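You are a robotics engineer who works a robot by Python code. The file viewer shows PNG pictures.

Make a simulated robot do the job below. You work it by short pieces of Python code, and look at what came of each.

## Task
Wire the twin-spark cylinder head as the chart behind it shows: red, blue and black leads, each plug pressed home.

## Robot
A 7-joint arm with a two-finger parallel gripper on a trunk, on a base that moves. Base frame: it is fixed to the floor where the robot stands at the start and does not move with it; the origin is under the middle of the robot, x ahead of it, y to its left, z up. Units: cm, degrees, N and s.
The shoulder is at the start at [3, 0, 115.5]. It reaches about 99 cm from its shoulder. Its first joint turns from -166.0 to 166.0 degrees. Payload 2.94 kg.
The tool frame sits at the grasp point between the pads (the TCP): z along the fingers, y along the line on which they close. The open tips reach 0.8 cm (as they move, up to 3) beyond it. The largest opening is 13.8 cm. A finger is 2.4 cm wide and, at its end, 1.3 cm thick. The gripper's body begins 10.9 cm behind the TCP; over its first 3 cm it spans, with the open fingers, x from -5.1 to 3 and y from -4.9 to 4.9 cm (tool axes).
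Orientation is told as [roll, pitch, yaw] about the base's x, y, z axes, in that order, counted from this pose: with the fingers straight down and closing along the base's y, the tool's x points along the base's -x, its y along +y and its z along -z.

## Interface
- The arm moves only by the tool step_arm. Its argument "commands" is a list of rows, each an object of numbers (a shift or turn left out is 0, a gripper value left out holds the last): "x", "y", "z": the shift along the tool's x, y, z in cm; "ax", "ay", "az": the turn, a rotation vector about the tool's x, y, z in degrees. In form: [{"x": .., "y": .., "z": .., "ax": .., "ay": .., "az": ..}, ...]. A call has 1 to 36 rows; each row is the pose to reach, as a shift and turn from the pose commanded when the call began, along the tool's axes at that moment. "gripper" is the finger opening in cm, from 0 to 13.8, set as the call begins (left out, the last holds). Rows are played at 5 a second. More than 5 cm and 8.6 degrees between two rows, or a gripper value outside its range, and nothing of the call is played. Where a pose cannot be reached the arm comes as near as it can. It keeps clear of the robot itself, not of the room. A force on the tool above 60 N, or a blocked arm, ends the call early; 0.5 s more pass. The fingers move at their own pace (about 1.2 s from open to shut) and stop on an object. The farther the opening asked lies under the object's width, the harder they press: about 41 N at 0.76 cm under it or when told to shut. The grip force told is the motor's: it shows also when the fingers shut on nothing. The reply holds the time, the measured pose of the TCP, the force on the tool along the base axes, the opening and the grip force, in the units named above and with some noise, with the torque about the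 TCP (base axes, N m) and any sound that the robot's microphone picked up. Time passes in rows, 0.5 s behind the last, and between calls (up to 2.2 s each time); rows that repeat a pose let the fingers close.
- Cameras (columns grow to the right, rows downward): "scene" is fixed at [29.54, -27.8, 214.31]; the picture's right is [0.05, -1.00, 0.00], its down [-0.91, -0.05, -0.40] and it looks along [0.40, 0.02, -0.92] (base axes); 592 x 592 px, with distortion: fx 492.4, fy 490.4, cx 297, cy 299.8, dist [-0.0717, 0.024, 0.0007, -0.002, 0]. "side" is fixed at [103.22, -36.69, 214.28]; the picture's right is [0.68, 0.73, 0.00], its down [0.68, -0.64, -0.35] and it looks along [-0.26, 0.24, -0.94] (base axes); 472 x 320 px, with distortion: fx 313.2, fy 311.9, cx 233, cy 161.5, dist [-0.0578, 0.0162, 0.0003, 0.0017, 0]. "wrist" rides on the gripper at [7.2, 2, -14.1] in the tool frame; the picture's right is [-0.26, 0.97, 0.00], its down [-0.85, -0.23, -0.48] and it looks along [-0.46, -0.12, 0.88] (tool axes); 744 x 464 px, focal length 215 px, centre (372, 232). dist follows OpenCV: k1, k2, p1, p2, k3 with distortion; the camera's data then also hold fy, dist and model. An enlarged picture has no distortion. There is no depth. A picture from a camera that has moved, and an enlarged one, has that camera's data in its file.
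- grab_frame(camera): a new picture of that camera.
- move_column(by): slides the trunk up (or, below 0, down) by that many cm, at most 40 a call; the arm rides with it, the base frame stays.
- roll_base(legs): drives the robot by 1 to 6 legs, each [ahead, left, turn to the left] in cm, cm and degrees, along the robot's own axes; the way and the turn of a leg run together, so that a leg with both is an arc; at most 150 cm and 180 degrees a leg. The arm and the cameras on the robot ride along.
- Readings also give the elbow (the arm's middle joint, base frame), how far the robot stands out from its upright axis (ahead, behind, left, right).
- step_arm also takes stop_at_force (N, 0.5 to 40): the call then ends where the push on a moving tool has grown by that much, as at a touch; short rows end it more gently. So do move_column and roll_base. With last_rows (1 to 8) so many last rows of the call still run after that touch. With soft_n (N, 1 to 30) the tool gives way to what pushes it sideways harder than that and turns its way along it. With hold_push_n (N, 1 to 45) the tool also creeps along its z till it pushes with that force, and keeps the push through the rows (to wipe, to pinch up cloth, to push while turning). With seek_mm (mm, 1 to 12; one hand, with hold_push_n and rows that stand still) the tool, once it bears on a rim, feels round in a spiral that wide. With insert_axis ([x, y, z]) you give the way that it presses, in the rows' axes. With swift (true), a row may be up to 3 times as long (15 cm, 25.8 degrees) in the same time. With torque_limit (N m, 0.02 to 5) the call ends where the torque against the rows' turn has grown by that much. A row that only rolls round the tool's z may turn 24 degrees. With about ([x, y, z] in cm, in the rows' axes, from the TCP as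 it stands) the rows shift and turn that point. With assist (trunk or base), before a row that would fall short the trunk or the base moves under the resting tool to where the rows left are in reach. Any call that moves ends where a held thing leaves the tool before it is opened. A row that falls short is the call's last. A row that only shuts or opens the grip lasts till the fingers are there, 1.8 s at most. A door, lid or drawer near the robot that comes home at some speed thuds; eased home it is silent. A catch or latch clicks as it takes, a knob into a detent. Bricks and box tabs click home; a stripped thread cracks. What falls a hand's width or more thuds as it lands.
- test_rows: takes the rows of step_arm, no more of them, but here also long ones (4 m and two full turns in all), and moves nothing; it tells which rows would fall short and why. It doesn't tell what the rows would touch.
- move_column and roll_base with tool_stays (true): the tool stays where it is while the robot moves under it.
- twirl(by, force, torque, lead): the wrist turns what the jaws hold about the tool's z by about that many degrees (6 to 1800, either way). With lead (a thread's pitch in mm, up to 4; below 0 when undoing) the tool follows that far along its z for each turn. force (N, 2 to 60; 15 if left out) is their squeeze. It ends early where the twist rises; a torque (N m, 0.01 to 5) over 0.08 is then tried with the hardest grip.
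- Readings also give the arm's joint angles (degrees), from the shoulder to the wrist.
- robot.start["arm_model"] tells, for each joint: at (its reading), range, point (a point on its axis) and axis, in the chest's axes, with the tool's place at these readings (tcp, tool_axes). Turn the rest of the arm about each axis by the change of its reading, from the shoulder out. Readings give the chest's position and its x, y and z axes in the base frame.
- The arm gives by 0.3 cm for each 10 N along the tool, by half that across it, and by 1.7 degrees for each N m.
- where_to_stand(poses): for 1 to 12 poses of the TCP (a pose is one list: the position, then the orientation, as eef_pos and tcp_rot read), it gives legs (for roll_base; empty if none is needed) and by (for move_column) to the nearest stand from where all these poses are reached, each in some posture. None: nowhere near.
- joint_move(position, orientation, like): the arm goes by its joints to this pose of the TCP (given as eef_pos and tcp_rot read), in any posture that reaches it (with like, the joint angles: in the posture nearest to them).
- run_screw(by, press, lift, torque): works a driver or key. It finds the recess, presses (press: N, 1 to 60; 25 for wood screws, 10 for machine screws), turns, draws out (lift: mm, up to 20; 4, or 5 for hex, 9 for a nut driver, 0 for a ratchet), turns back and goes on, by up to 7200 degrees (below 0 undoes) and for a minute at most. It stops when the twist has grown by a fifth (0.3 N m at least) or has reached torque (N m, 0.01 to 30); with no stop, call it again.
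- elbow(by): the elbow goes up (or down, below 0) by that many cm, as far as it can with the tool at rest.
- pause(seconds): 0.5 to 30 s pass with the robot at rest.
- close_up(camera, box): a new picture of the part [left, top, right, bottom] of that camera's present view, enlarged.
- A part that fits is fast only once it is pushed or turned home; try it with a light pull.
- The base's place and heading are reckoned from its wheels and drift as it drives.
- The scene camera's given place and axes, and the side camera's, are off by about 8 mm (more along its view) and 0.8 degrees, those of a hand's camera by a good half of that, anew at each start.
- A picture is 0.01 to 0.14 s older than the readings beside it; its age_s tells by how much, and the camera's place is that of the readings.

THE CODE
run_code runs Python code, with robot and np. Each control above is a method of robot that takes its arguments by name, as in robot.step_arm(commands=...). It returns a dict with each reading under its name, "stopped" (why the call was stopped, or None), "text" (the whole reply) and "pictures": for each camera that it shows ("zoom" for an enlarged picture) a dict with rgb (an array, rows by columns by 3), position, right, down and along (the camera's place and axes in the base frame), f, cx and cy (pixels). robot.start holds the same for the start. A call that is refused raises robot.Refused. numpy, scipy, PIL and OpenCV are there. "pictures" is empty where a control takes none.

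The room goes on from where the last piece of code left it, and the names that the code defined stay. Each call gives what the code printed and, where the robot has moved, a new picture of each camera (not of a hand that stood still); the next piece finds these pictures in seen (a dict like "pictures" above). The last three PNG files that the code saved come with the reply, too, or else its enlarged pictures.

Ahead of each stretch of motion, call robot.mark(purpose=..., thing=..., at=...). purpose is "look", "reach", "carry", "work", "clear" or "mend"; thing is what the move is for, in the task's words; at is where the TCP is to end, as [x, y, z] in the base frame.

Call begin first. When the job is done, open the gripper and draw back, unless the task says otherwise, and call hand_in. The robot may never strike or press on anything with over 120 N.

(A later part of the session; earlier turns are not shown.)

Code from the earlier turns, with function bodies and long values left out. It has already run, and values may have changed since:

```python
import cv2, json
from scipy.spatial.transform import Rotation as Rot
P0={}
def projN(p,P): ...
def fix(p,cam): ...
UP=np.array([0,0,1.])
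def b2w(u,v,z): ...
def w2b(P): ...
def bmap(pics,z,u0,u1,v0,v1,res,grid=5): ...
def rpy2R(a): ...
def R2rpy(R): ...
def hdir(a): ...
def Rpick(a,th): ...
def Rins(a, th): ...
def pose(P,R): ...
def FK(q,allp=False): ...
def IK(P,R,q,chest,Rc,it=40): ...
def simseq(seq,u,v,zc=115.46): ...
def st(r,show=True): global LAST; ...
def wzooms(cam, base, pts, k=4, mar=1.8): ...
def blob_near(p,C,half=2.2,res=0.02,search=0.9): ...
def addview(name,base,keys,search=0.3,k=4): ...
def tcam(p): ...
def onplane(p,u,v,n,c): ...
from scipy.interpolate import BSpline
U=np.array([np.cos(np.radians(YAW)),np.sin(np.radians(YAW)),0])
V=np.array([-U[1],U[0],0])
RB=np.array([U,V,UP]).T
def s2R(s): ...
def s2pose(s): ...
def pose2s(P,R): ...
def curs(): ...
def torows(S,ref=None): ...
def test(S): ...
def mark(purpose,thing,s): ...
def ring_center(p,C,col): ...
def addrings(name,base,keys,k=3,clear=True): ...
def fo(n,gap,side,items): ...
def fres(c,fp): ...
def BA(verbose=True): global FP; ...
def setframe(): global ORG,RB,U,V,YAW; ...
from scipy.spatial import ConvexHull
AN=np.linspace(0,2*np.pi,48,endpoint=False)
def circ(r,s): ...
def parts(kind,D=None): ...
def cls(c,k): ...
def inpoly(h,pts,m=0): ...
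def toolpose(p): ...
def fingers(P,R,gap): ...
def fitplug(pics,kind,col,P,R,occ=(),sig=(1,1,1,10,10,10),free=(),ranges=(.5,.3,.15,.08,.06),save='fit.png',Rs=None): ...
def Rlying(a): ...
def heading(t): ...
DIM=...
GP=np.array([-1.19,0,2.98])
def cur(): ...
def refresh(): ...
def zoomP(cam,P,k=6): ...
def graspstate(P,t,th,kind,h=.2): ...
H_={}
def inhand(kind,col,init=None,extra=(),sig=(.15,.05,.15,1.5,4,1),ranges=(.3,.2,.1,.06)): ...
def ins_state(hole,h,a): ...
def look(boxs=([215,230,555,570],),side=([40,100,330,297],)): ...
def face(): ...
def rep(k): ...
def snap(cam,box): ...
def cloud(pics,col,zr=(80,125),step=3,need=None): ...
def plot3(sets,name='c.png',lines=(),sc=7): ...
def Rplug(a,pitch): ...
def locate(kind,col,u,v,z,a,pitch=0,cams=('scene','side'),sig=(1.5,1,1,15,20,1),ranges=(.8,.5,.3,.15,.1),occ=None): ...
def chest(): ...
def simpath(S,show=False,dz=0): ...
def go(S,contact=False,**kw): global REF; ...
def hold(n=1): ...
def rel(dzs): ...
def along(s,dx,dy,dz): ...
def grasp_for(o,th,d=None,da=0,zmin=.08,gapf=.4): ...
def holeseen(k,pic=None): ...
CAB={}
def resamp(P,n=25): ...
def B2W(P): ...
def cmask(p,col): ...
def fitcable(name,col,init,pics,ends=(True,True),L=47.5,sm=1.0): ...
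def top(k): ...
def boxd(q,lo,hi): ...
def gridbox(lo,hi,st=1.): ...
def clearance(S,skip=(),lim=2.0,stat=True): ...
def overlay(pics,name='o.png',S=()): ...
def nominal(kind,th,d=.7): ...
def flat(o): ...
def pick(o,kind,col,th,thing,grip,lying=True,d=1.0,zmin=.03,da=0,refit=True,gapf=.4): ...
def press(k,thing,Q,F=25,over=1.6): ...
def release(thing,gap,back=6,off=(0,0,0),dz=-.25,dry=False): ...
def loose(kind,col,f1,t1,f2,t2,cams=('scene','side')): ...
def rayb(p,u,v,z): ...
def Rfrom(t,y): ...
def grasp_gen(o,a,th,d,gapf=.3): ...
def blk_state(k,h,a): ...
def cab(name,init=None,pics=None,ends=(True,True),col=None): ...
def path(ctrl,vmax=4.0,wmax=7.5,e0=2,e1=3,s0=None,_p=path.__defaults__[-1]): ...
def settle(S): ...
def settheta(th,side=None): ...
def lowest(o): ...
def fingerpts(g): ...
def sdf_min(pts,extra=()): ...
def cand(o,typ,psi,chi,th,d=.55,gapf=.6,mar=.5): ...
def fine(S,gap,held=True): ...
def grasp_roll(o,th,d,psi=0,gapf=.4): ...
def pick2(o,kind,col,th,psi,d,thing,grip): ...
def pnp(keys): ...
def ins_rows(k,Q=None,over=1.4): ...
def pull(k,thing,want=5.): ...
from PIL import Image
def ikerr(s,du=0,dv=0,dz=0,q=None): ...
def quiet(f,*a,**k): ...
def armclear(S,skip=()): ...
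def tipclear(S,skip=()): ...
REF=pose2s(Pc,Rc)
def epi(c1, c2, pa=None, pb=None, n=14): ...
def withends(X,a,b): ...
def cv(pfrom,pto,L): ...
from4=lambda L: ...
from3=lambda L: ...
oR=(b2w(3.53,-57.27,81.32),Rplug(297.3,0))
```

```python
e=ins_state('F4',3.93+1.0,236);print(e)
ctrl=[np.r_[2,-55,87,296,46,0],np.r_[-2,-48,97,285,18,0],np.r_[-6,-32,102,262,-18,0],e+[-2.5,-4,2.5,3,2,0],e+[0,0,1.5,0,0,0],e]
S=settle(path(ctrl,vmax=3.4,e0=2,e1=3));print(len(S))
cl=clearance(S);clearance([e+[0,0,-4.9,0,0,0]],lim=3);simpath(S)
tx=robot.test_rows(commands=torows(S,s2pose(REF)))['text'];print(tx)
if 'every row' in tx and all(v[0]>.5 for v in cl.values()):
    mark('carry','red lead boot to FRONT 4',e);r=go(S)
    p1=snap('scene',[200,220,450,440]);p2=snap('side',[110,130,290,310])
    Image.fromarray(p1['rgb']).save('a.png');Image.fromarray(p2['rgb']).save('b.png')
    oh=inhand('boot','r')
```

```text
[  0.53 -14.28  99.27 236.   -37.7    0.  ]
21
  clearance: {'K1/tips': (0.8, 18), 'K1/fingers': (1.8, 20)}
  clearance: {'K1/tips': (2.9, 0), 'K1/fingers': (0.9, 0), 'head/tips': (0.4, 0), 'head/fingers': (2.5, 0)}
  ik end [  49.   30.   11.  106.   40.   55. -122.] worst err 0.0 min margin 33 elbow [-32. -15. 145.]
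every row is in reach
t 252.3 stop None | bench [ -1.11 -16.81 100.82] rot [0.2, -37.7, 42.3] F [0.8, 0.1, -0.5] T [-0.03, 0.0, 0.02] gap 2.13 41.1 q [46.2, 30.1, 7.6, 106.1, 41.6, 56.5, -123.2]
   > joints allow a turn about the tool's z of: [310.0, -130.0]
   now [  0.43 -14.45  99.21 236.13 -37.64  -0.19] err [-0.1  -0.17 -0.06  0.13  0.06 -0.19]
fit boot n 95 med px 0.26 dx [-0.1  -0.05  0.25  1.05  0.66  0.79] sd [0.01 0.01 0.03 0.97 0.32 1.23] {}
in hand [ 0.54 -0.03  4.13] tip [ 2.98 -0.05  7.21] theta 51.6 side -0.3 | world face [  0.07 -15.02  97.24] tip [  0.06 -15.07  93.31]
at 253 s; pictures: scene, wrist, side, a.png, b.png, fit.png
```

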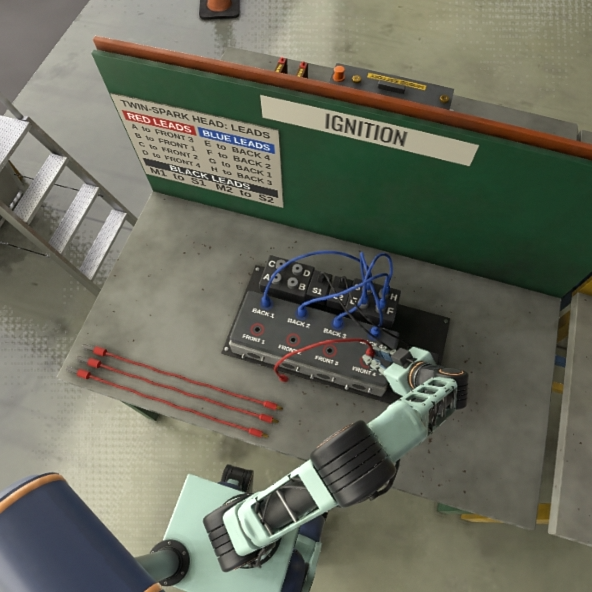

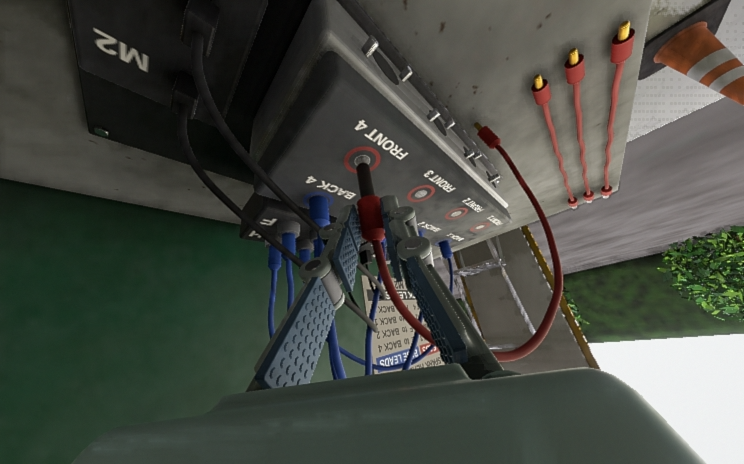

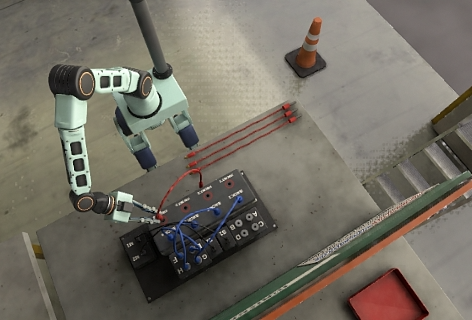

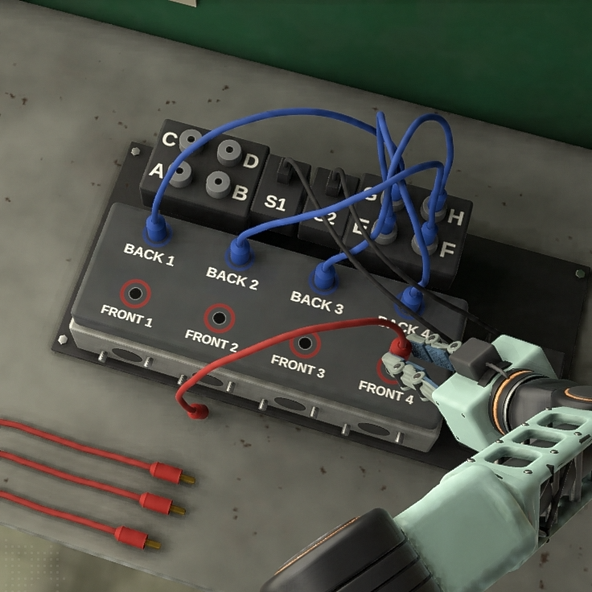

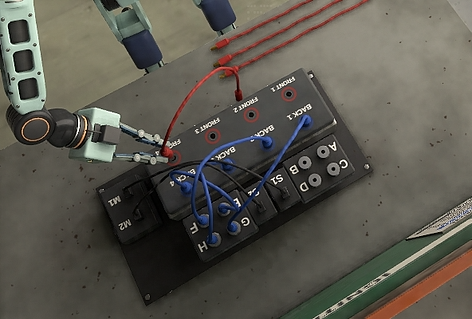

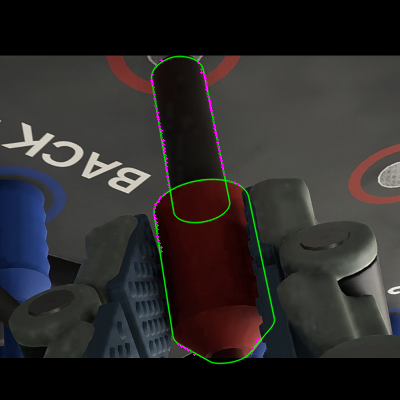

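```python
Pc,Rc=pnp(['F4','F3','F2']);print(pose2s(Pc,Rc),REF)
def showheld(Pc,Rc,k,cams=('scene','side','wrist')):
    ims=[];f=Pc+Rc@H_['p'];r=Rc@H_['r'];P,R=cur()
    for c in cams:
        p=zoomP(c,(f+P0[k])/2)
        if c=='wrist':
            p=dict(p);M=Rc@R.T;p['position']=Pc+M@(np.array(p['position'])-P)
            for n in('right','down','along'): p[n]=M@np.array(p[n])
        im=p['rgb'].copy()
        for pt in parts(H_['kind']):
            uv=projN(p,pt@r.T+f);cv2.polylines(im,[(uv[ConvexHull(uv).vertices]*16).astype(np.int32)],True,(0,255,0),1,cv2.LINE_AA,4)
        rad=1.535 if len(k)==2 else .436
        uv=projN(p,P0[k]+rad*np.c_[np.cos(AN),np.sin(AN),0*AN]);cv2.polylines(im,[(uv*16).astype(np.int32)],True,(255,255,0),1,cv2.LINE_AA,4)
        c0=projN(p,np.array([(f+P0[k])/2]))[0];w=int(4.2*p['f']/((f-p['position'])@p['along']))
        M=np.array([[250/w,0,250-c0[0]*250/w],[0,250/w,250-c0[1]*250/w]]);ims.append(cv2.warpAffine(im,M,(500,500),flags=cv2.INTER_CUBIC))
    Image.fromarray(np.hstack(ims)).save('h.png');print('tip',w2b(f+r[:,2]*DIM[H_['kind']]['Lp']))
showheld(Pc,Rc,'F4')
```

```text
F4 [0.04 0.05] 1.006 True | F3 [0.04 0.08] 1.006 True | F2 [0.03 0.12] 1.008 True | 
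 pose corr (bench) [-0.   -0.01 -0.05] [-0.01  0.   -0.02] sd [0.06 0.04 0.06] cost 0.2
[  0.42 -14.46  99.16 236.11 -37.63  -0.19] [  0.43 -14.45  99.21 236.13 -37.64  -0.19]
tip [  0.05 -15.08  93.26]
at 253 s; pictures: h.png
```

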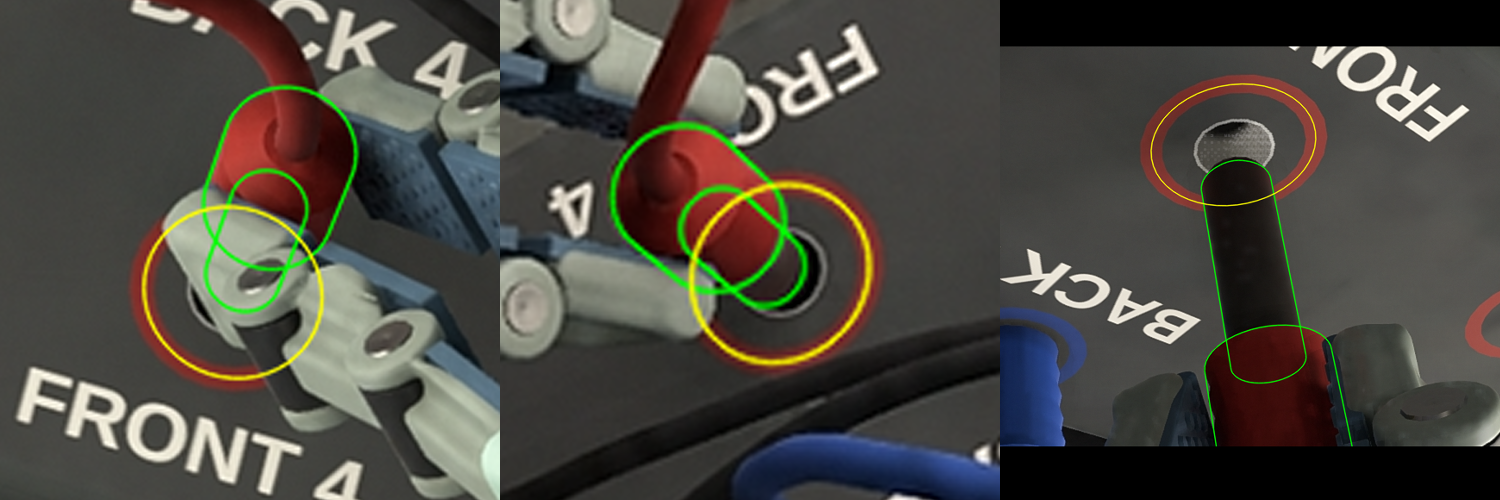

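```python
H_['p']=np.array([.555,-.01,4.09]);settheta(51.7,-.1)
REF=pose2s(Pc,Rc)
ok=press('F4','red lead boot into FRONT 4',None,over=1.7);print(ok)
if ok: ok2=pull('F4','red lead boot in FRONT 4')
p1=snap('scene',[200,220,450,440]);p2=snap('side',[110,130,290,310])
Image.fromarray(p1['rgb']).save('a.png');Image.fromarray(p2['rgb']).save('b.png')
```

```text
t 256.7 stop stopped in row 16: the force on the tool changed by as much as was asked; the commanded pose now lies on the row's line, as far along as the tool got | bench [ -1.12 -16.71  95.9 ] rot [0.1, -38.9, 41.9] F [-2.6, -0.3, 2.9] T [0.01, 0.02, -0.01] gap 2.13 41.1 q [48.0, 35.8, 9.0, 107.3, 44.4, 51.8, -128.9]
   > joints allow a turn about the tool's z of: [320.0, -130.0]
   > heard: snap
   > stopped in row 16: the force on the tool changed by as much as was asked; the commanded pose now lies on the row's line, as far along as the tool got
   now [  0.42 -14.55  94.33 235.91 -38.94  -0.07] err [ 0.05 -0.11  1.57 -0.2  -0.64  0.06]
   face rel hole [ 0.06 -0.09 -0.14] force bench [-2.45 -0.91  2.9 ]
True
t 257.9 stop None | bench [ -1.09 -16.66  95.92] rot [0.0, -38.3, 42.0] F [1.5, 0.4, -10.0] T [-0.06, -0.04, -0.01] gap 2.13 41.6 q [47.7, 35.3, 9.0, 107.7, 44.2, 51.3, -128.6]
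   > mean force: [2.26, 0.31, -6.19]
   > joints allow a turn about the tool's z of: [320.0, -130.0]
   now [  0.45 -14.37  94.39 235.73 -38.19   0.04] err [ 0.03  0.18 -0.33 -0.18  0.75  0.11]
   face rel hole [ 0.08  0.06 -0.06] force bench [  1.36   0.75 -10.  ]
   HOLDS 0.08
at 258 s; pictures: scene, wrist, side, a.png, b.png
```

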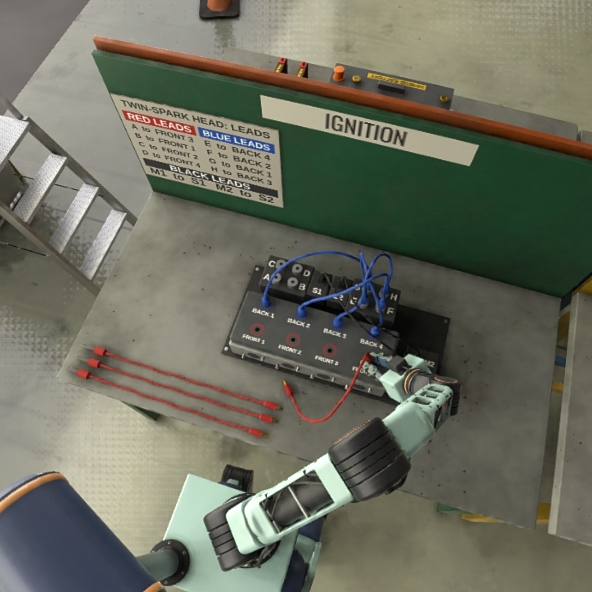

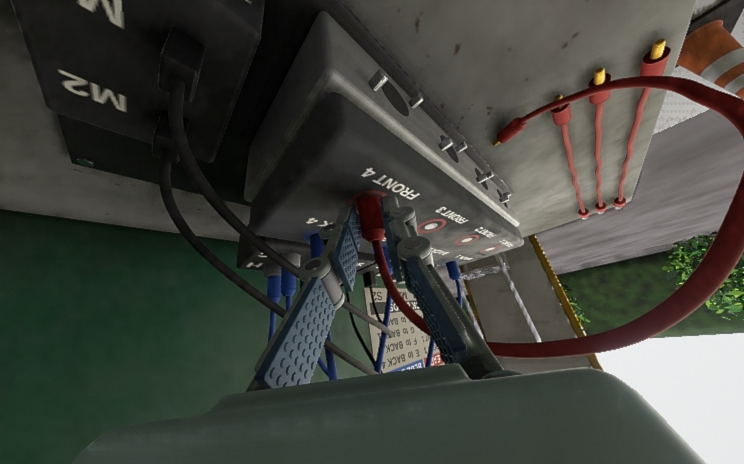

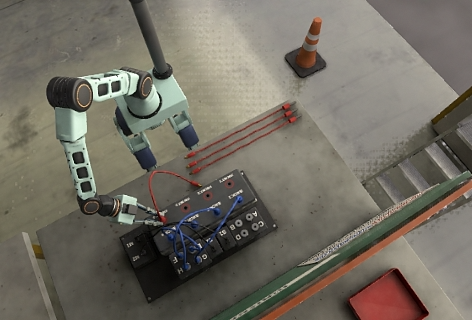

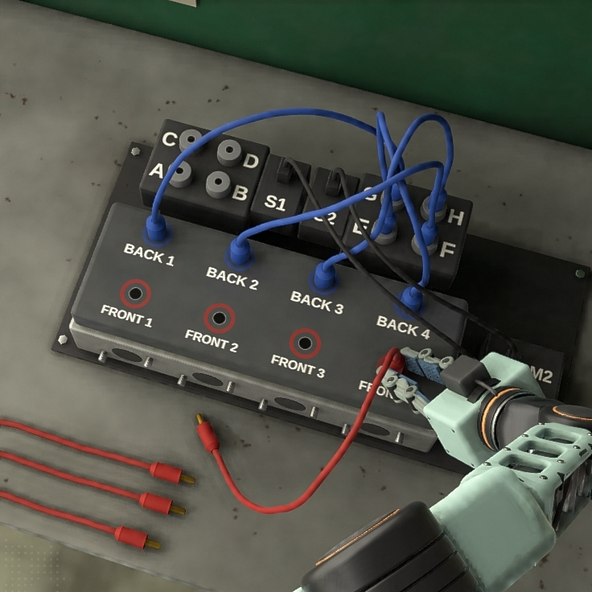

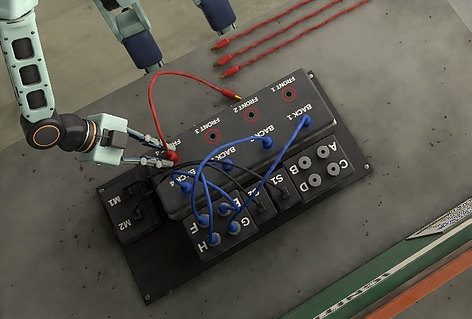

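```python
X=epi([(395,357),(378,385),(350,440),(310,495),(270,511),(240,497),(222,465),(214,448)],[(172,152),(160,130),(150,100),(150,78),(165,72),(190,77),(210,86),(221,91)])
cab('R4',np.vstack([top('F4'),X[1:]]),[p1,p2],ends=(True,False),col='r')
oP=loose('pin','r',(203,426),(198,414),(234,96),(242,99))
n0=REF+[0,0,-.35,0,0,0]
S=np.vstack([[n0,n0],path([along(n0,0,0,-4),along(n0,0,0,-8),along(n0,0,0,-10)+[0,1,2,0,8,0]],s0=n0,vmax=2.8,e0=1,e1=2)])
print(S[-1]);clearance(S[2:]);simpath(S)
```

```text
R4 [[-0.0, -15.0, 96.1], [-2.1, -14.1, 101.5], [-7.2, -13.2, 104.1], [-12.8, -11.9, 103.1], [-16.8, -10.0, 99.2], [-18.6, -7.6, 94.1], [-18.3, -4.5, 89.1], [-16.0, -1.3, 84.7], [-12.0, 2.0, 81.8]]
[-9.67  4.11 81.09] [0.05 0.05] [-8.24  5.41 80.03] [0.12 0.12]
fit pin n 260 med px 0.13 dx [-0.14 -0.02  0.16 -0.96 11.6   0.29] sd [0.02 0.   0.01 0.17 0.49 1.04] {}
face [-9.63  4.18 80.88] heading 41.0 pitch 17.0 tip [-8.37  5.28 80.37]
[ -3.09 -18.77 104.15 235.91 -30.94  -0.07]
  clearance: {'K1/fingers': (1.0, 0), 'R4/tips': (0.5, 0), 'R4/fingers': (1.9, 0), 'head/tips': (1.4, 0), 'K1/tips': (1.9, 1)}
  ik end [  47.   23.    4.  104.   33.   63. -117.] worst err 0.0 min margin 40 elbow [-35. -12. 148.]
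at 258 s; pictures: fit.png
```

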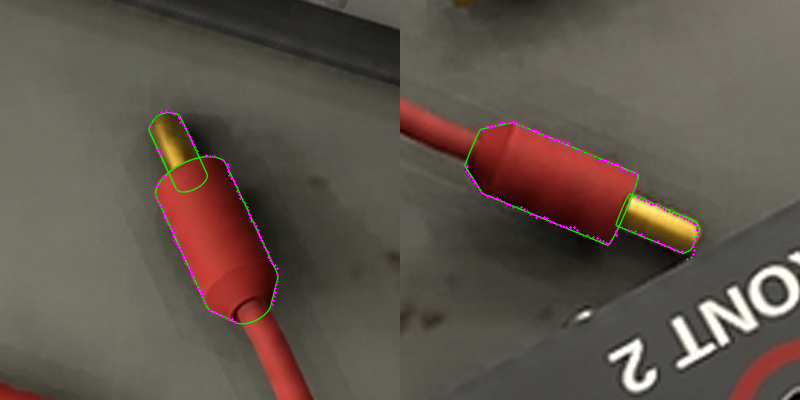

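```python
Xr=CAB['R4'][0];CAB['R4b']=(Xr[:-3],'r');del CAB['R4']
q0=np.array([-20,10,-10,135,-40,20,150.])
for th in (42,47,52):
    for psi in (-20,-10,0):
        g=grasp_roll(oP,th,.8,psi);hv=along(g,0,0,-3)+[0,0,3,0,0,0]
        print(th,psi,g,quiet(fine,[g],2.5,False),quiet(clearance,[g,hv],lim=2.5))
```

```text
42 -20 [-11.19   2.46  80.8   55.37  22.57 -20.74] 0.0 {}
42 -10 [-11.29   2.55  80.77  48.35  24.37 -10.5 ] 0.4 {('R4b', 'box'): (2.0, 0)}
42 0 [-11.38   2.65  80.76  41.02  24.99  -0.  ] 0.8 {('R4b', 'palm'): (2.2, 0), ('R4b', 'box'): (1.7, 0), ('R4b', 'wrist'): (1.0, 0)}
47 -20 [-11.09   2.55  80.76  57.36  27.23 -21.58] -0.0 {('R4b', 'box'): (1.7, 0)}
47 -10 [-11.18   2.64  80.73  49.39  29.29 -10.98] 0.3 {('R4b', 'palm'): (2.3, 0), ('R4b', 'box'): (0.9, 0), ('R4b', 'wrist'): (2.2, 0)}
47 0 [-11.28   2.75  80.71  41.02  29.99  -0.  ] 0.8 {('R4b', 'palm'): (0.7, 0), ('R4b', 'box'): (0.4, 0), ('R4b', 'wrist'): (0.3, 0)}
52 -20 [-10.97   2.65  80.71  59.52  31.87 -22.65] -0.1 {('R4b', 'palm'): (2.0, 0), ('R4b', 'box'): (1.0, 0)}
52 -10 [-11.07   2.74  80.68  50.54  34.19 -11.58] 0.3 {('R4b', 'palm'): (0.9, 0), ('R4b', 'box'): (0.2, 0), ('R4b', 'wrist'): (1.9, 0)}
52 0 [-11.16   2.85  80.67  41.02  34.99  -0.  ] 0.7 {('R4b', 'palm'): (-0.4, 0), ('R4b', 'box'): (-0.6, 0), ('R4b', 'wrist'): (0.2, 0)}
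at 258 s; pictures: none, as the robot has not moved
```

```python
Hs=dict(H_);nominal('pin',44,.85)
for a in (95,105,115):
    e=ins_state('D',0,a);print(e,ikerr(e+[0,0,3,0,0,0],q=np.array([-40,50,-20,70,-50,60,140.])));fine([e],1.75,False);clearance([e,e+[0,0,3,0,0,0],e+[0,0,8,0,0,0]],lim=3,stat=False)
H_.update(Hs)
g=grasp_roll(oP,44,.85,-9);hv=along(g,0,0,-3)+[0,0,3,0,0,0]
ctrl=[along(n0,0,0,-4),along(n0,0,0,-9)+[0,0,1,0,0,0],np.r_[-3,-14,110,200,-22,0],np.r_[-5,-2,108,120,-3,-3],np.r_[-10,4,98,60,20,-8],hv+[0,0,3,0,0,0],hv]
S=np.vstack([[n0,n0],settle(path(ctrl,s0=n0,vmax=4.2,wmax=8.2,e0=2,e1=2))]);print(len(S),hv)
clearance(S[2:]);simpath(S);armclear(S)
if len(S)<=36: print(robot.test_rows(commands=torows(S,s2pose(REF)))['text'])
```

```text
[ 20.28   9.25  95.63  95.   -46.    -0.  ] (np.float64(1.081019136928297), array([-26.49,  84.4 , -10.08,   6.48, -33.69, 103.68, 105.05]))
[(7.1, 2)]
  clearance: {}
[ 20.43   9.27  95.63 105.   -46.    -0.  ] (np.float64(0.0013226646048688981), array([-30.14,  66.19,  -9.32,  43.59, -36.89,  82.44, 109.63]))
[(6.8, 2)]
  clearance: {}
[ 20.57   9.32  95.63 115.   -46.    -0.  ] (np.float64(0.00011811613761069593), array([-31.69,  57.66,  -9.16,  60.74, -41.41,  69.48, 109.38]))
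[(6.5, 2)]
  clearance: {'GB1/palm': (2.9, 0)}
32 [-12.52   1.94  86.35  47.99  26.46  -9.62]
  clearance: {'K1/fingers': (1.0, 0), 'R4b/tips': (0.5, 0), 'R4b/fingers': (1.9, 0), 'head/tips': (1.4, 0), 'K1/tips': (1.9, 1)}
  ik end [ 21.  20.  11. 147. 140.  21. -17.] worst err 10.6 min margin 0 elbow [-32.  -5. 148.]
  forearm axis to cables {} end elbow [-32.  -5. 148.] wrist [-20.  -5. 115.]
would fall short: row 29, 30, 31, 32 (row 29: joint 4 at its end (1 is at the shoulder); short by 3.9 cm and 340.0 degrees; the last pose is in reach with the trunk moved by -20.0 cm; with assist the robot looks for a place from which the rows are in reach)
at 258 s; pictures: scene, wrist, side
```

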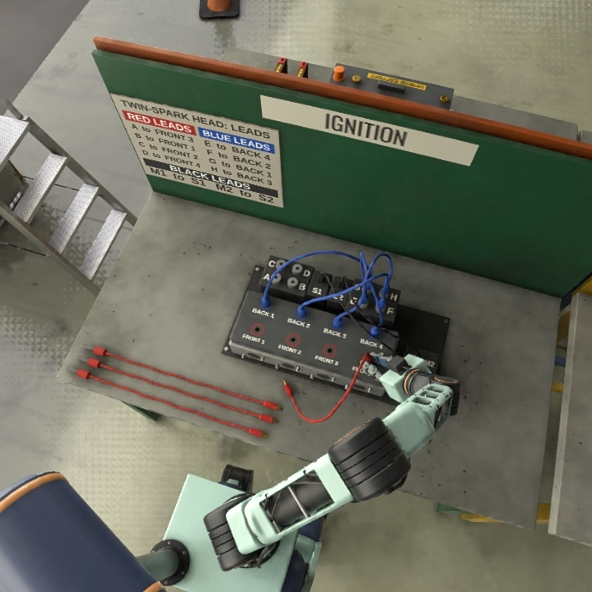

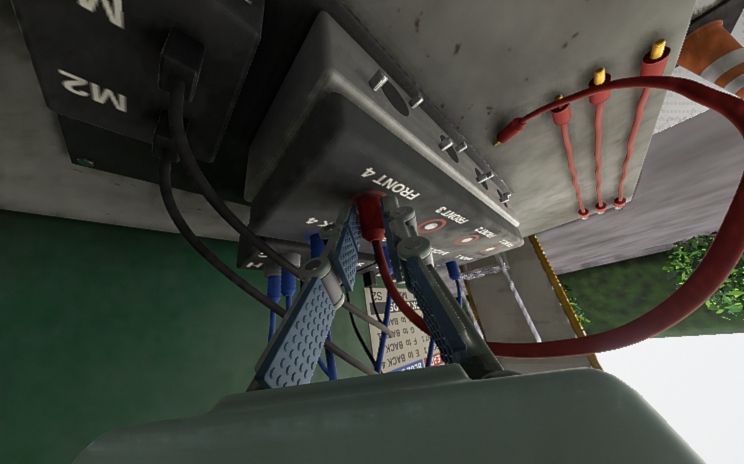

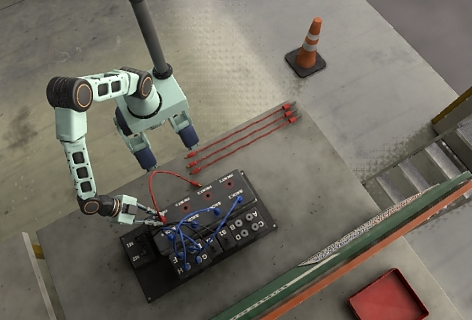

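```python
def torows(S,ref=None):
    P,R=cur() if ref is None else ref;rows=[];prev=np.zeros(3)
    for s in S:
        p,r=s2pose(s);d=R.T@(p-P);a=np.degrees(Rot.from_matrix(R.T@r).as_rotvec());n=np.linalg.norm(a)
        if n>1:
            b=a*(n-360)/n
            if np.linalg.norm(b-prev)<np.linalg.norm(a-prev): a=b
        prev=a;rows.append(dict(zip(['x','y','z','ax','ay','az'],[round(float(x),3) for x in np.r_[d,a]])))
    return rows
def t2s(t):
    h=t[4]*U+t[5]*V;R=Rot.from_rotvec(np.radians(np.cross(-UP,h))).as_matrix()@s2R([0,0,0,t[3],0,0])
    s=pose2s(b2w(*t[:3])-R@GP,R);s[3]+=360*np.round((t[3]-s[3])/360);return s
def s2t(s):
    R=s2R(s);z=R[:,2];tl=np.degrees(np.arccos(-z[2]));h=np.array([z@U,z@V]);h=h/max(np.linalg.norm(h),1e-9)*tl
    R0=Rot.from_rotvec(np.radians(np.cross(-UP,h[0]*U+h[1]*V))).as_matrix().T@R;a=heading(R0[:,0]);a+=360*np.round((s[3]-a)/360)
    return np.r_[s[:3],a,h]
def path2(ctrl,vmax=4.0,wmax=7.8,e0=2,e1=3,s0=None):
    C=np.array([s2t(REF if s0 is None else s0)]+[np.array(c,float) for c in ctrl])
    k=min(3,len(C)-1);kn=np.r_[[0]*k,np.linspace(0,1,len(C)-k+1),[1]*k]
    sp=BSpline(kn,C,k);tt=np.linspace(0,1,300);S=np.array([t2s(t) for t in sp(tt)])
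    ps=[s2pose(s) for s in S];Pp=np.array([p[0] for p in ps]);Rr=Rot.from_matrix([p[1] for p in ps])
    dl=np.maximum(np.maximum(np.linalg.norm(np.diff(Pp,axis=0),axis=1),np.linalg.norm(np.diff(S[:,:3],axis=0),axis=1))/vmax,np.degrees((Rr[:-1].inv()*Rr[1:]).magnitude())/wmax)
    L=np.r_[0,np.cumsum(dl+1e-9)];n=1
    while True:
        i=np.arange(1,n+1);w=np.minimum(1,np.minimum(i/(e0+1),(n+1-i)/(e1+1)))
        if w.sum()>=L[-1]:break
        n+=1
    return np.array([t2s(t) for t in sp(np.interp(np.cumsum(w)/w.sum()*L[-1],L,tt))])
def check(S,skip=(),lim=2.):
    clearance(S,skip=skip,lim=lim);simpath(S);armclear(S,skip)
    tx=robot.test_rows(commands=torows(S[:36],s2pose(REF)))['text'];print(len(S),tx);return 'every row' in tx and len(S)<=36
print(s2t(n0),t2s(s2t(n0))-n0)
g=grasp_roll(oP,41,.85,-9);hv=along(g,0,0,-1)+[0,0,3.2,0,0,0];th_=s2t(hv);print(g,th_)
ctrl=[s2t(along(n0,0,0,-4)),s2t(along(n0,0,0,-9))+[0,0,1,0,0,0],[-2,-14,109,200,12,24],[-3,-2,107,130,8,19],[-8,4,97,65,11,19],th_+[1,0,3,0,0,0],th_]
S=np.vstack([[n0,n0],settle(path2(ctrl,s0=n0,vmax=4.2,wmax=8.2,e0=2,e1=2))]);check(S)
check(np.vstack([S[:-1],path([g],s0=hv,vmax=3,e0=0,e1=0)]))
```

```text
[  0.42 -14.55  94.37 235.94  21.76  32.29] [0. 0. 0. 0. 0. 0.]
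[-11.32   2.53  80.73  47.44  23.5   -9.39] [-11.71   2.35  84.83  45.49  22.86  10.62]
  clearance: {'K1/fingers': (1.0, 2), 'R4b/tips': (0.5, 0), 'R4b/fingers': (1.0, 0), 'head/tips': (0.4, 1), 'K1/tips': (1.9, 3), 'studs/tips': (1.9, 28)}
  ik end [  4.  23.  -3. 147. 140.  22. -11.] worst err 6.3 min margin 0 elbow [-29.  -1. 147.]
  forearm axis to cables {} end elbow [-29.  -1. 147.] wrist [-20.  -3. 113.]
31 would fall short: row 29, 30, 31 (row 29: joint 4 at its end (1 is at the shoulder); short by 2.8 cm and 4.0 degrees; the last pose is in reach with the trunk moved by -15.0 cm; with assist the robot looks for a place from which the rows are in reach)
  clearance: {'K1/fingers': (1.0, 2), 'R4b/tips': (0.5, 0), 'R4b/fingers': (1.0, 0), 'head/tips': (0.4, 1), 'K1/tips': (1.9, 3), 'studs/tips': (1.9, 28)}
  ik end [ -1.  34.  -6. 147. 148.  30. -18.] worst err 6.3 min margin 0 elbow [-24.   0. 144.]
  forearm axis to cables {} end elbow [-24.   0. 144.] wrist [-21.  -2. 109.]
32 would fall short: row 29, 30, 31, 32 (row 29: joint 4 at its end (1 is at the shoulder); short by 2.8 cm and 4.0 degrees; the last pose is in reach with the trunk moved by 5.0 cm; with assist the robot looks for a place from which the rows are in reach)
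at 258 s; pictures: scene, wrist, side
```

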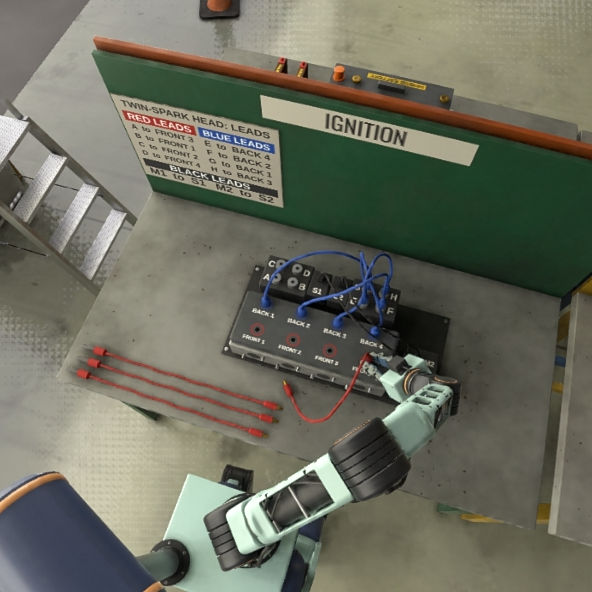

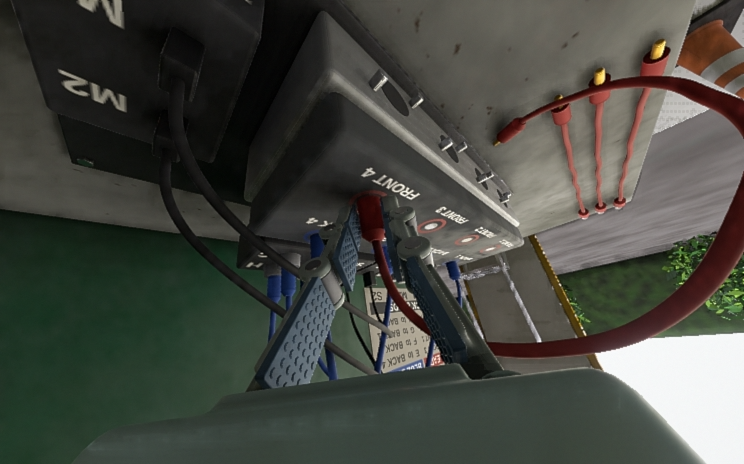

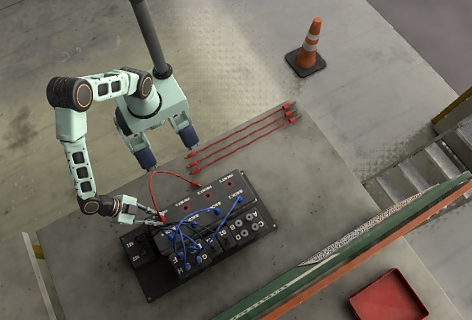

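```python
S=np.vstack([[n0,n0],path([along(n0,0,0,-4),along(n0,0,0,-8)],s0=n0,vmax=2.8,e0=1,e1=1)])
mark('clear','red lead boot in FRONT 4',S[-1]+[0,0,7,0,0,0]);r=go(S,gripper=2.7)
r=st(robot.move_column(by=7));refresh();REF=curs();print(REF)
p1=snap('scene',[200,220,450,440]);p2=snap('side',[110,130,290,310])
Image.fromarray(p1['rgb']).save('a.png');Image.fromarray(p2['rgb']).save('b.png')
```

```text
t 259.7 stop None | bench [ -4.07 -20.74 102.28] rot [-0.1, -38.2, 42.0] F [0.8, -0.1, -0.5] T [-0.02, -0.02, 0.03] gap 2.74 0.0 q [51.5, 29.2, 6.4, 104.7, 39.7, 61.6, -125.7]
   > joints allow a turn about the tool's z of: [310.0, -50.0]
   now [ -2.5  -18.57 100.65 235.88 -38.1    0.14] err [-0.11  0.15  0.06 -0.03  0.84  0.21]
t 261.1 stop None | bench [ -4.04 -20.8  109.17] rot [0.0, -38.2, 42.0] F [0.2, 1.2, 1.2] T [-0.01, -0.03, 0.0] gap 2.74 0.0 q [51.4, 29.4, 6.2, 104.6, 39.7, 61.6, -125.9]
[ -2.5  -18.47 107.55 235.84 -38.25  -0.02]
at 261 s; pictures: scene, wrist, side, a.png, b.png
```

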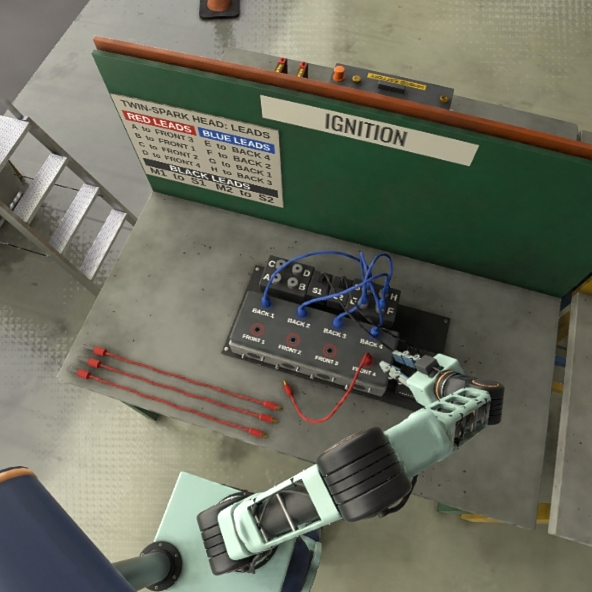

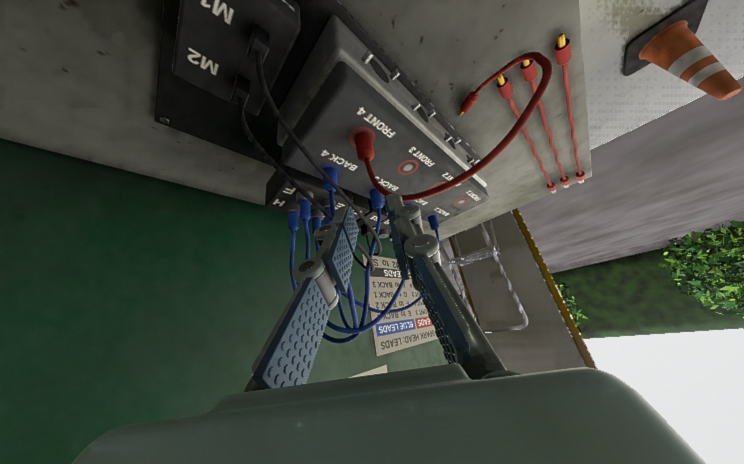

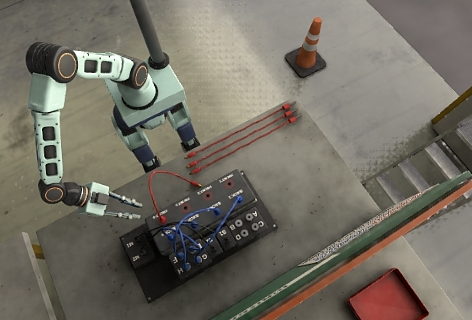

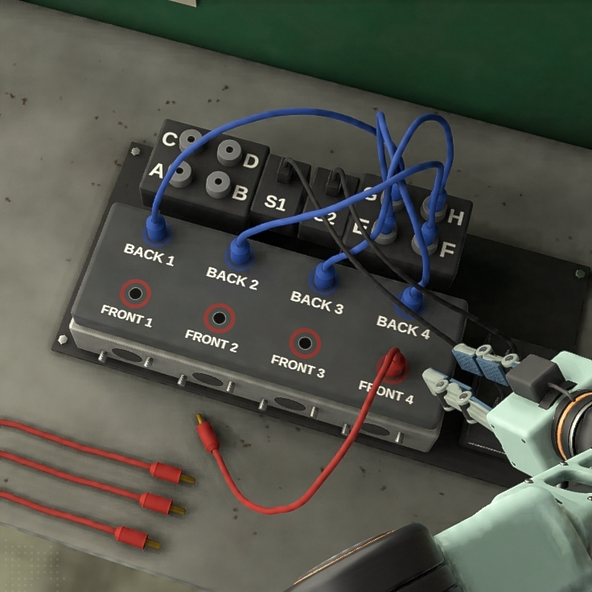

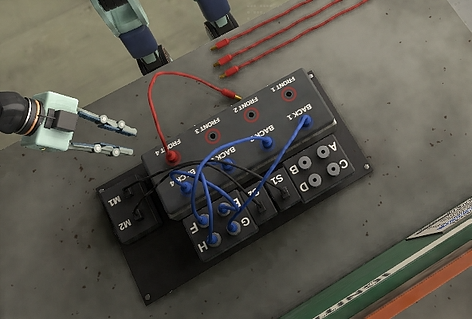

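```python
g=grasp_roll(oP,42,.85,-9);tg=s2t(g);print(g,tg)
th_=tg+[0,0,4,0,-7,0];hv=t2s(th_)
ctrl=[[-2,-13,110,205,15,28],[-3,-2,108,135,6,18],[-8,3,98,68,8,12],th_+[1,0,3,0,-2,0],th_]
S=settle(path2(ctrl,vmax=4.2,wmax=8.2,e0=1,e1=2));check(S)
check(np.vstack([S[:-1],path2([tg+[0,0,1.5,0,-2,0],tg],s0=hv,vmax=1.6,e0=0,e1=0)]))
```

```text
[-11.3    2.55  80.72  47.62  24.49  -9.46] [-11.3    2.55  80.72  45.56  23.56  11.35]
  clearance: {'head/tips': (0.8, 22), 'head/fingers': (1.3, 23), 'studs/tips': (1.2, 24)}
  ik end [ -3.  39.  -9. 143. 134.  25.  -3.] worst err 0.0 min margin 4 elbow [-21.   1. 148.]
  forearm axis to cables {} end elbow [-21.   1. 148.] wrist [-19.  -2. 113.]
27 every row is in reach
  clearance: {'head/tips': (0.8, 22), 'head/fingers': (1.3, 23), 'studs/tips': (1.2, 24), 'R4b/box': (1.9, 28)}
  ik end [ -9.  52. -15. 144. 149.  45. -15.] worst err 0.0 min margin 3 elbow [-17.   5. 142.]
  forearm axis to cables {} end elbow [-17.   5. 142.] wrist [-23.  -2. 108.]
29 every row is in reach
at 261 s; pictures: scene, wrist, side
```

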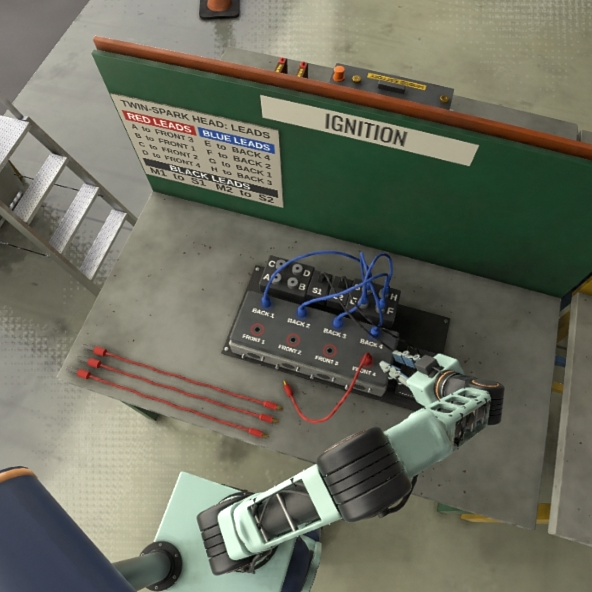

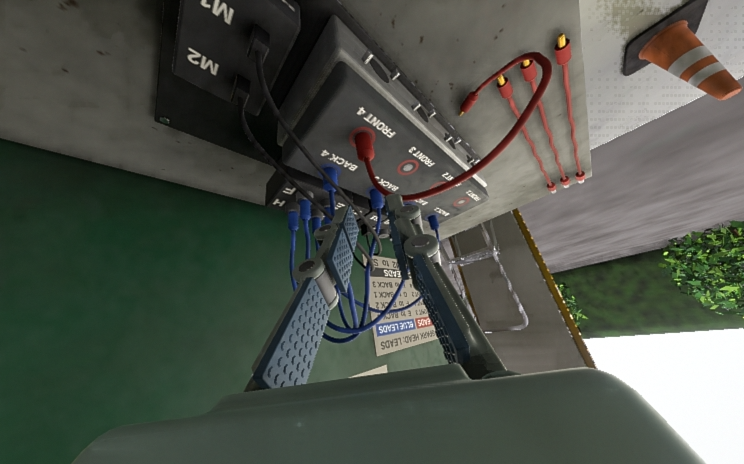

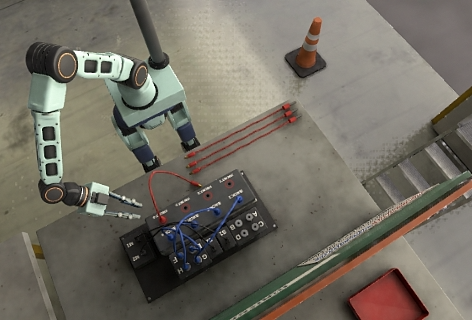

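```python
ctrl=[[-2,-13,110,205,15,28],[-4,-2,108,135,4,18],[-10.5,3,98,66,3,12],th_+[0,0,3,0,-5,0],th_]
S=settle(path2(ctrl,vmax=4.2,wmax=8.2,e0=1,e1=2))
if check(S) and fine(S[-9:],2.6,False)>1.3:
    mark('reach','red lead pin plug (lead from FRONT 4)',hv);r=go(S,gripper=2.6)
    oP=locate('pin','r',*w2b(oP[0]),41,17,cams=('wrist',),ranges=(.6,.4,.25,.12,.08),sig=(.02,.4,.4,4,3,1))
```

```text
clearance: {'head/tips': (2.0, 22), 'studs/tips': (1.5, 24)}
  ik end [ 54.  56.  49. 143.  50. -28.  61.] worst err 0.0 min margin 4 elbow [-26. -23. 141.]
  forearm axis to cables {} end elbow [-26. -23. 141.] wrist [-19.  -3. 113.]
27 every row is in reach
[(8.6, 2), (7.1, 2), (5.5, 2), (3.8, 2), (2.3, 2), (2.5, 2), (1.6, 10), (1.7, 10), (1.7, 10)]
t 267.4 stop None | bench [-11.29   2.73  88.19] rot [4.2, 19.9, -147.5] F [0.0, 0.3, 0.3] T [0.02, 0.0, -0.01] gap 2.57 0.1 q [52.5, 54.7, 47.7, 142.7, 48.8, -27.1, 62.8]
   > joints allow a turn about the tool's z of: [160.0, -360.0]
   now [-11.29   2.55  84.88  46.4   19.8   -4.3 ] err [ 0.01  0.    0.16  0.14  0.12 -0.26]
fit pin n 140 med px 0.67 dx [ 0.07 -0.07 -0.05 -0.01 -0.11  0.35] sd [0.03 0.   0.01 0.07 0.52 1.07] {}
face [-9.7   4.21 80.96] heading 41.0 pitch 17.1 tip [-8.44  5.31 80.45]
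at 267 s; pictures: scene, wrist, side, fit.png
```

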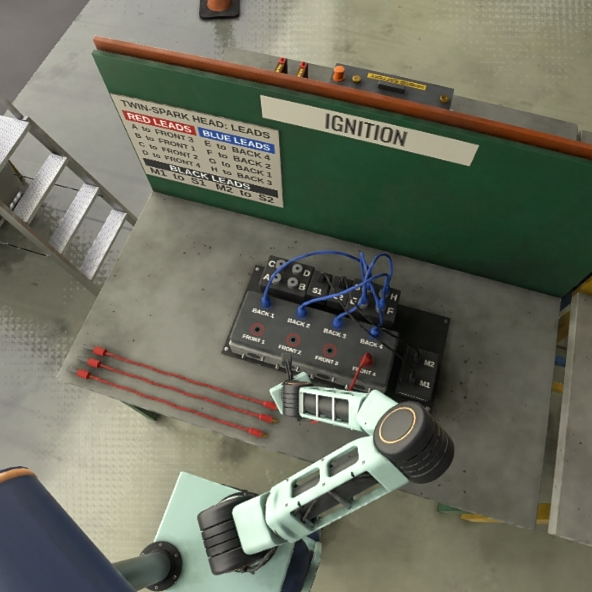

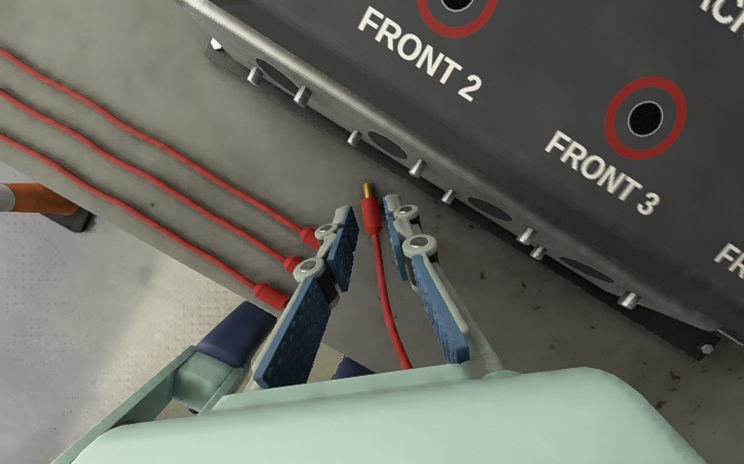

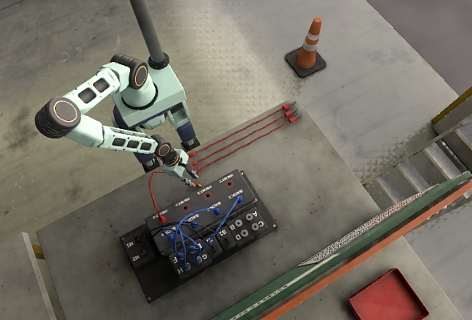

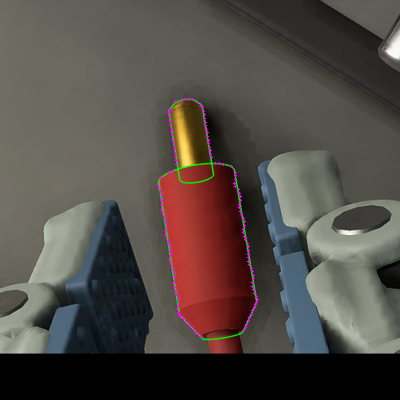

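```python
g=grasp_roll(oP,42,.85,-9);tg=s2t(g)
S=path2([tg+[0,0,1.5,0,-1.5,0],tg],vmax=1.6,wmax=3,e0=1,e1=2)
if check(S) and fine(S,2.6,False)>.1:
    mark('reach','red lead pin plug (lead from FRONT 4)',g);r=go(S,contact=True)
    if abs(r['wrist_force'][2])<6 and np.abs(curs()[:3]-g[:3]).max()<.35:
        go(hold(2),contact=True,gripper=.5);oh=inhand('pin','r',init=oP[:2],sig=(.2,.15,.2,3,4,1))
```

```text
clearance: {'studs/tips': (1.6, 0)}
  ik end [ 58.  71.  46. 144.  28. -43.  68.] worst err 0.0 min margin 2 elbow [-26. -28. 132.]
  forearm axis to cables {} end elbow [-26. -28. 132.] wrist [-23.  -2. 108.]
5 every row is in reach
[(1.8, 10), (2.3, 10), (1.7, 0), (0.9, 0), (0.5, 0)]
t 268.8 stop None | bench [-11.85   2.84  84.  ] rot [9.2, 24.4, -146.5] F [-0.2, -0.5, 0.5] T [-0.01, -0.01, 0.03] gap 2.57 0.0 q [57.9, 70.7, 45.9, 144.6, 27.9, -42.7, 68.4]
   > joints allow a turn about the tool's z of: [150.0, -360.0]
   now [-11.36   2.57  80.85  47.28  24.34  -9.36] err [ 0.02 -0.01  0.05 -0.31 -0.05  0.09]
t 269.7 stop None | bench [-11.85   2.82  84.  ] rot [9.2, 24.4, -146.5] F [0.1, -0.2, 0.3] T [-0.01, 0.01, -0.03] gap 1.78 40.2 q [57.9, 70.7, 45.9, 144.6, 27.9, -42.8, 68.4]
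   > mean force: [-0.09, -0.36, 0.15]
   > joints allow a turn about the tool's z of: [150.0, -360.0]
   now [-11.36   2.55  80.84  47.28  24.33  -9.37] err [ 0.02 -0.02  0.04 -0.31 -0.06  0.08]
fit pin n 59 med px 0.46 dx [ 0.07  0.11 -0.28 -0.88 -1.17 -0.29] sd [0.02 0.01 0.09 1.12 0.44 0.98] {}
in hand [1.07 0.06 3.55] tip [2.35 0.07 4.75] theta 43.1 side 0.2 | world face [-9.69  4.13 81.26] tip [-8.42  5.21 80.72]
at 270 s; pictures: scene, wrist, side, fit.png
```

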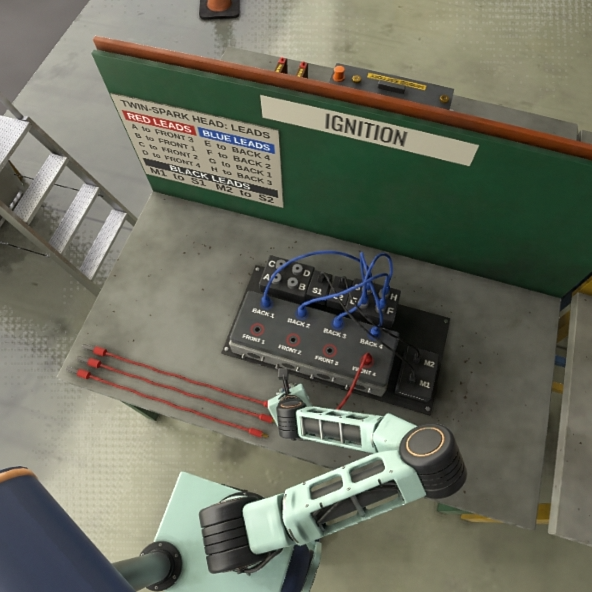

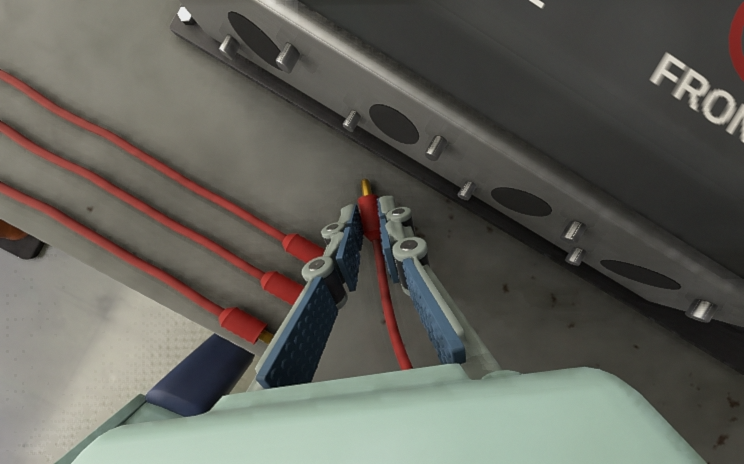

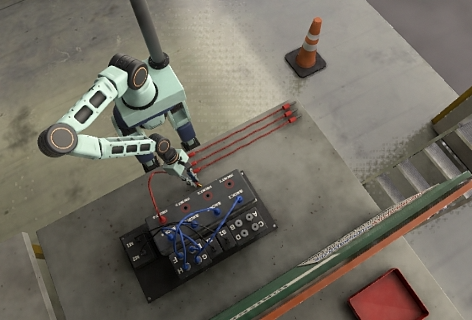

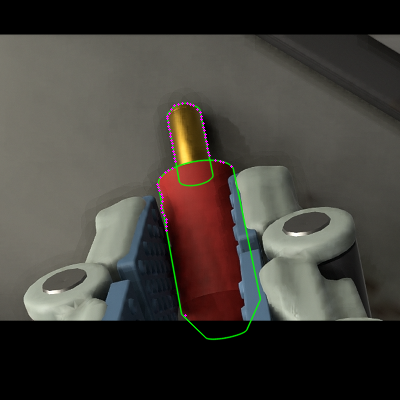

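```python
H_['p']=np.array([.98,.03,3.78]);settheta(42.3,0)
e=ins_state('D',1.75+1.0,108);te=s2t(e);print(e,te)
ctrl=[[-11.3,2.6,86,46,17,10],[-10,4,100,48,6,8],[0,5,118,55,2,2],[15,9,121,70,2,-8],[22,11,113,95,9,-32],te+[0.5,0.5,5,-2,0,2],te]
S=settle(path2(ctrl,vmax=3.4,wmax=7,e0=2,e1=3));check(S,skip=('R4b',));tipclear(S,('R4b',));fine(S[:8],1.8)
for s in S[::2]:
    P,R=s2pose(s);f=w2b(P+R@H_['p']);t=RB.T@R@H_['r'][:,2];print((f-3.6*t).round(1),round(np.linalg.norm(f-3.6*t-top('F4')),1),round(np.degrees(np.arcsin(-t[2]))),end=' | ')
```

```text
[ 20.44   9.27  98.4  108.   -47.7    0.  ] [ 20.44   9.27  98.4  108.    14.74 -45.37]
  clearance: {'studs/tips': (1.7, 1), 'head/tips': (1.9, 3)}
  ik end [-12.  76.  40.  48.  96. -92. -56.] worst err 0.0 min margin 2 elbow [-12.  10. 129.]
  forearm axis to cables {} end elbow [-12.  10. 129.] wrist [ 13.  31. 118.]
28 every row is in reach
  plug axis to cables {}
[(1.1, 0), (2.1, 10), (2.3, 10), (2.5, 2), (2.2, 2), (3.7, 2), (6.4, 2), (9.3, 2)]
[-12.2   1.9  83.2] 24.6 19 | [-11.8   2.2  88.8] 22.1 24 | [-10.7   2.7  95.4] 20.7 28 | [ -8.9   3.3 101.9] 21.1 32 | [ -6.3   3.8 108. ] 23.2 35 | [ -2.7   4.4 113.7] 26.3 38 | [  2.1   5.4 118.3] 30.2 41 | [  8.1   6.9 120.8] 34.0 45 | [ 14.3   8.8 120.6] 37.0 52 | [ 18.2  10.  118. ] 38.0 61 | [ 20.3  10.7 113.9] 37.3 72 | [ 20.8  10.7 107.9] 35.1 82 | [ 20.4  10.3 102.3] 33.1 88 | [20.2 10.1 99.9] 32.4 90 |
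at 270 s; pictures: scene, wrist, side
```

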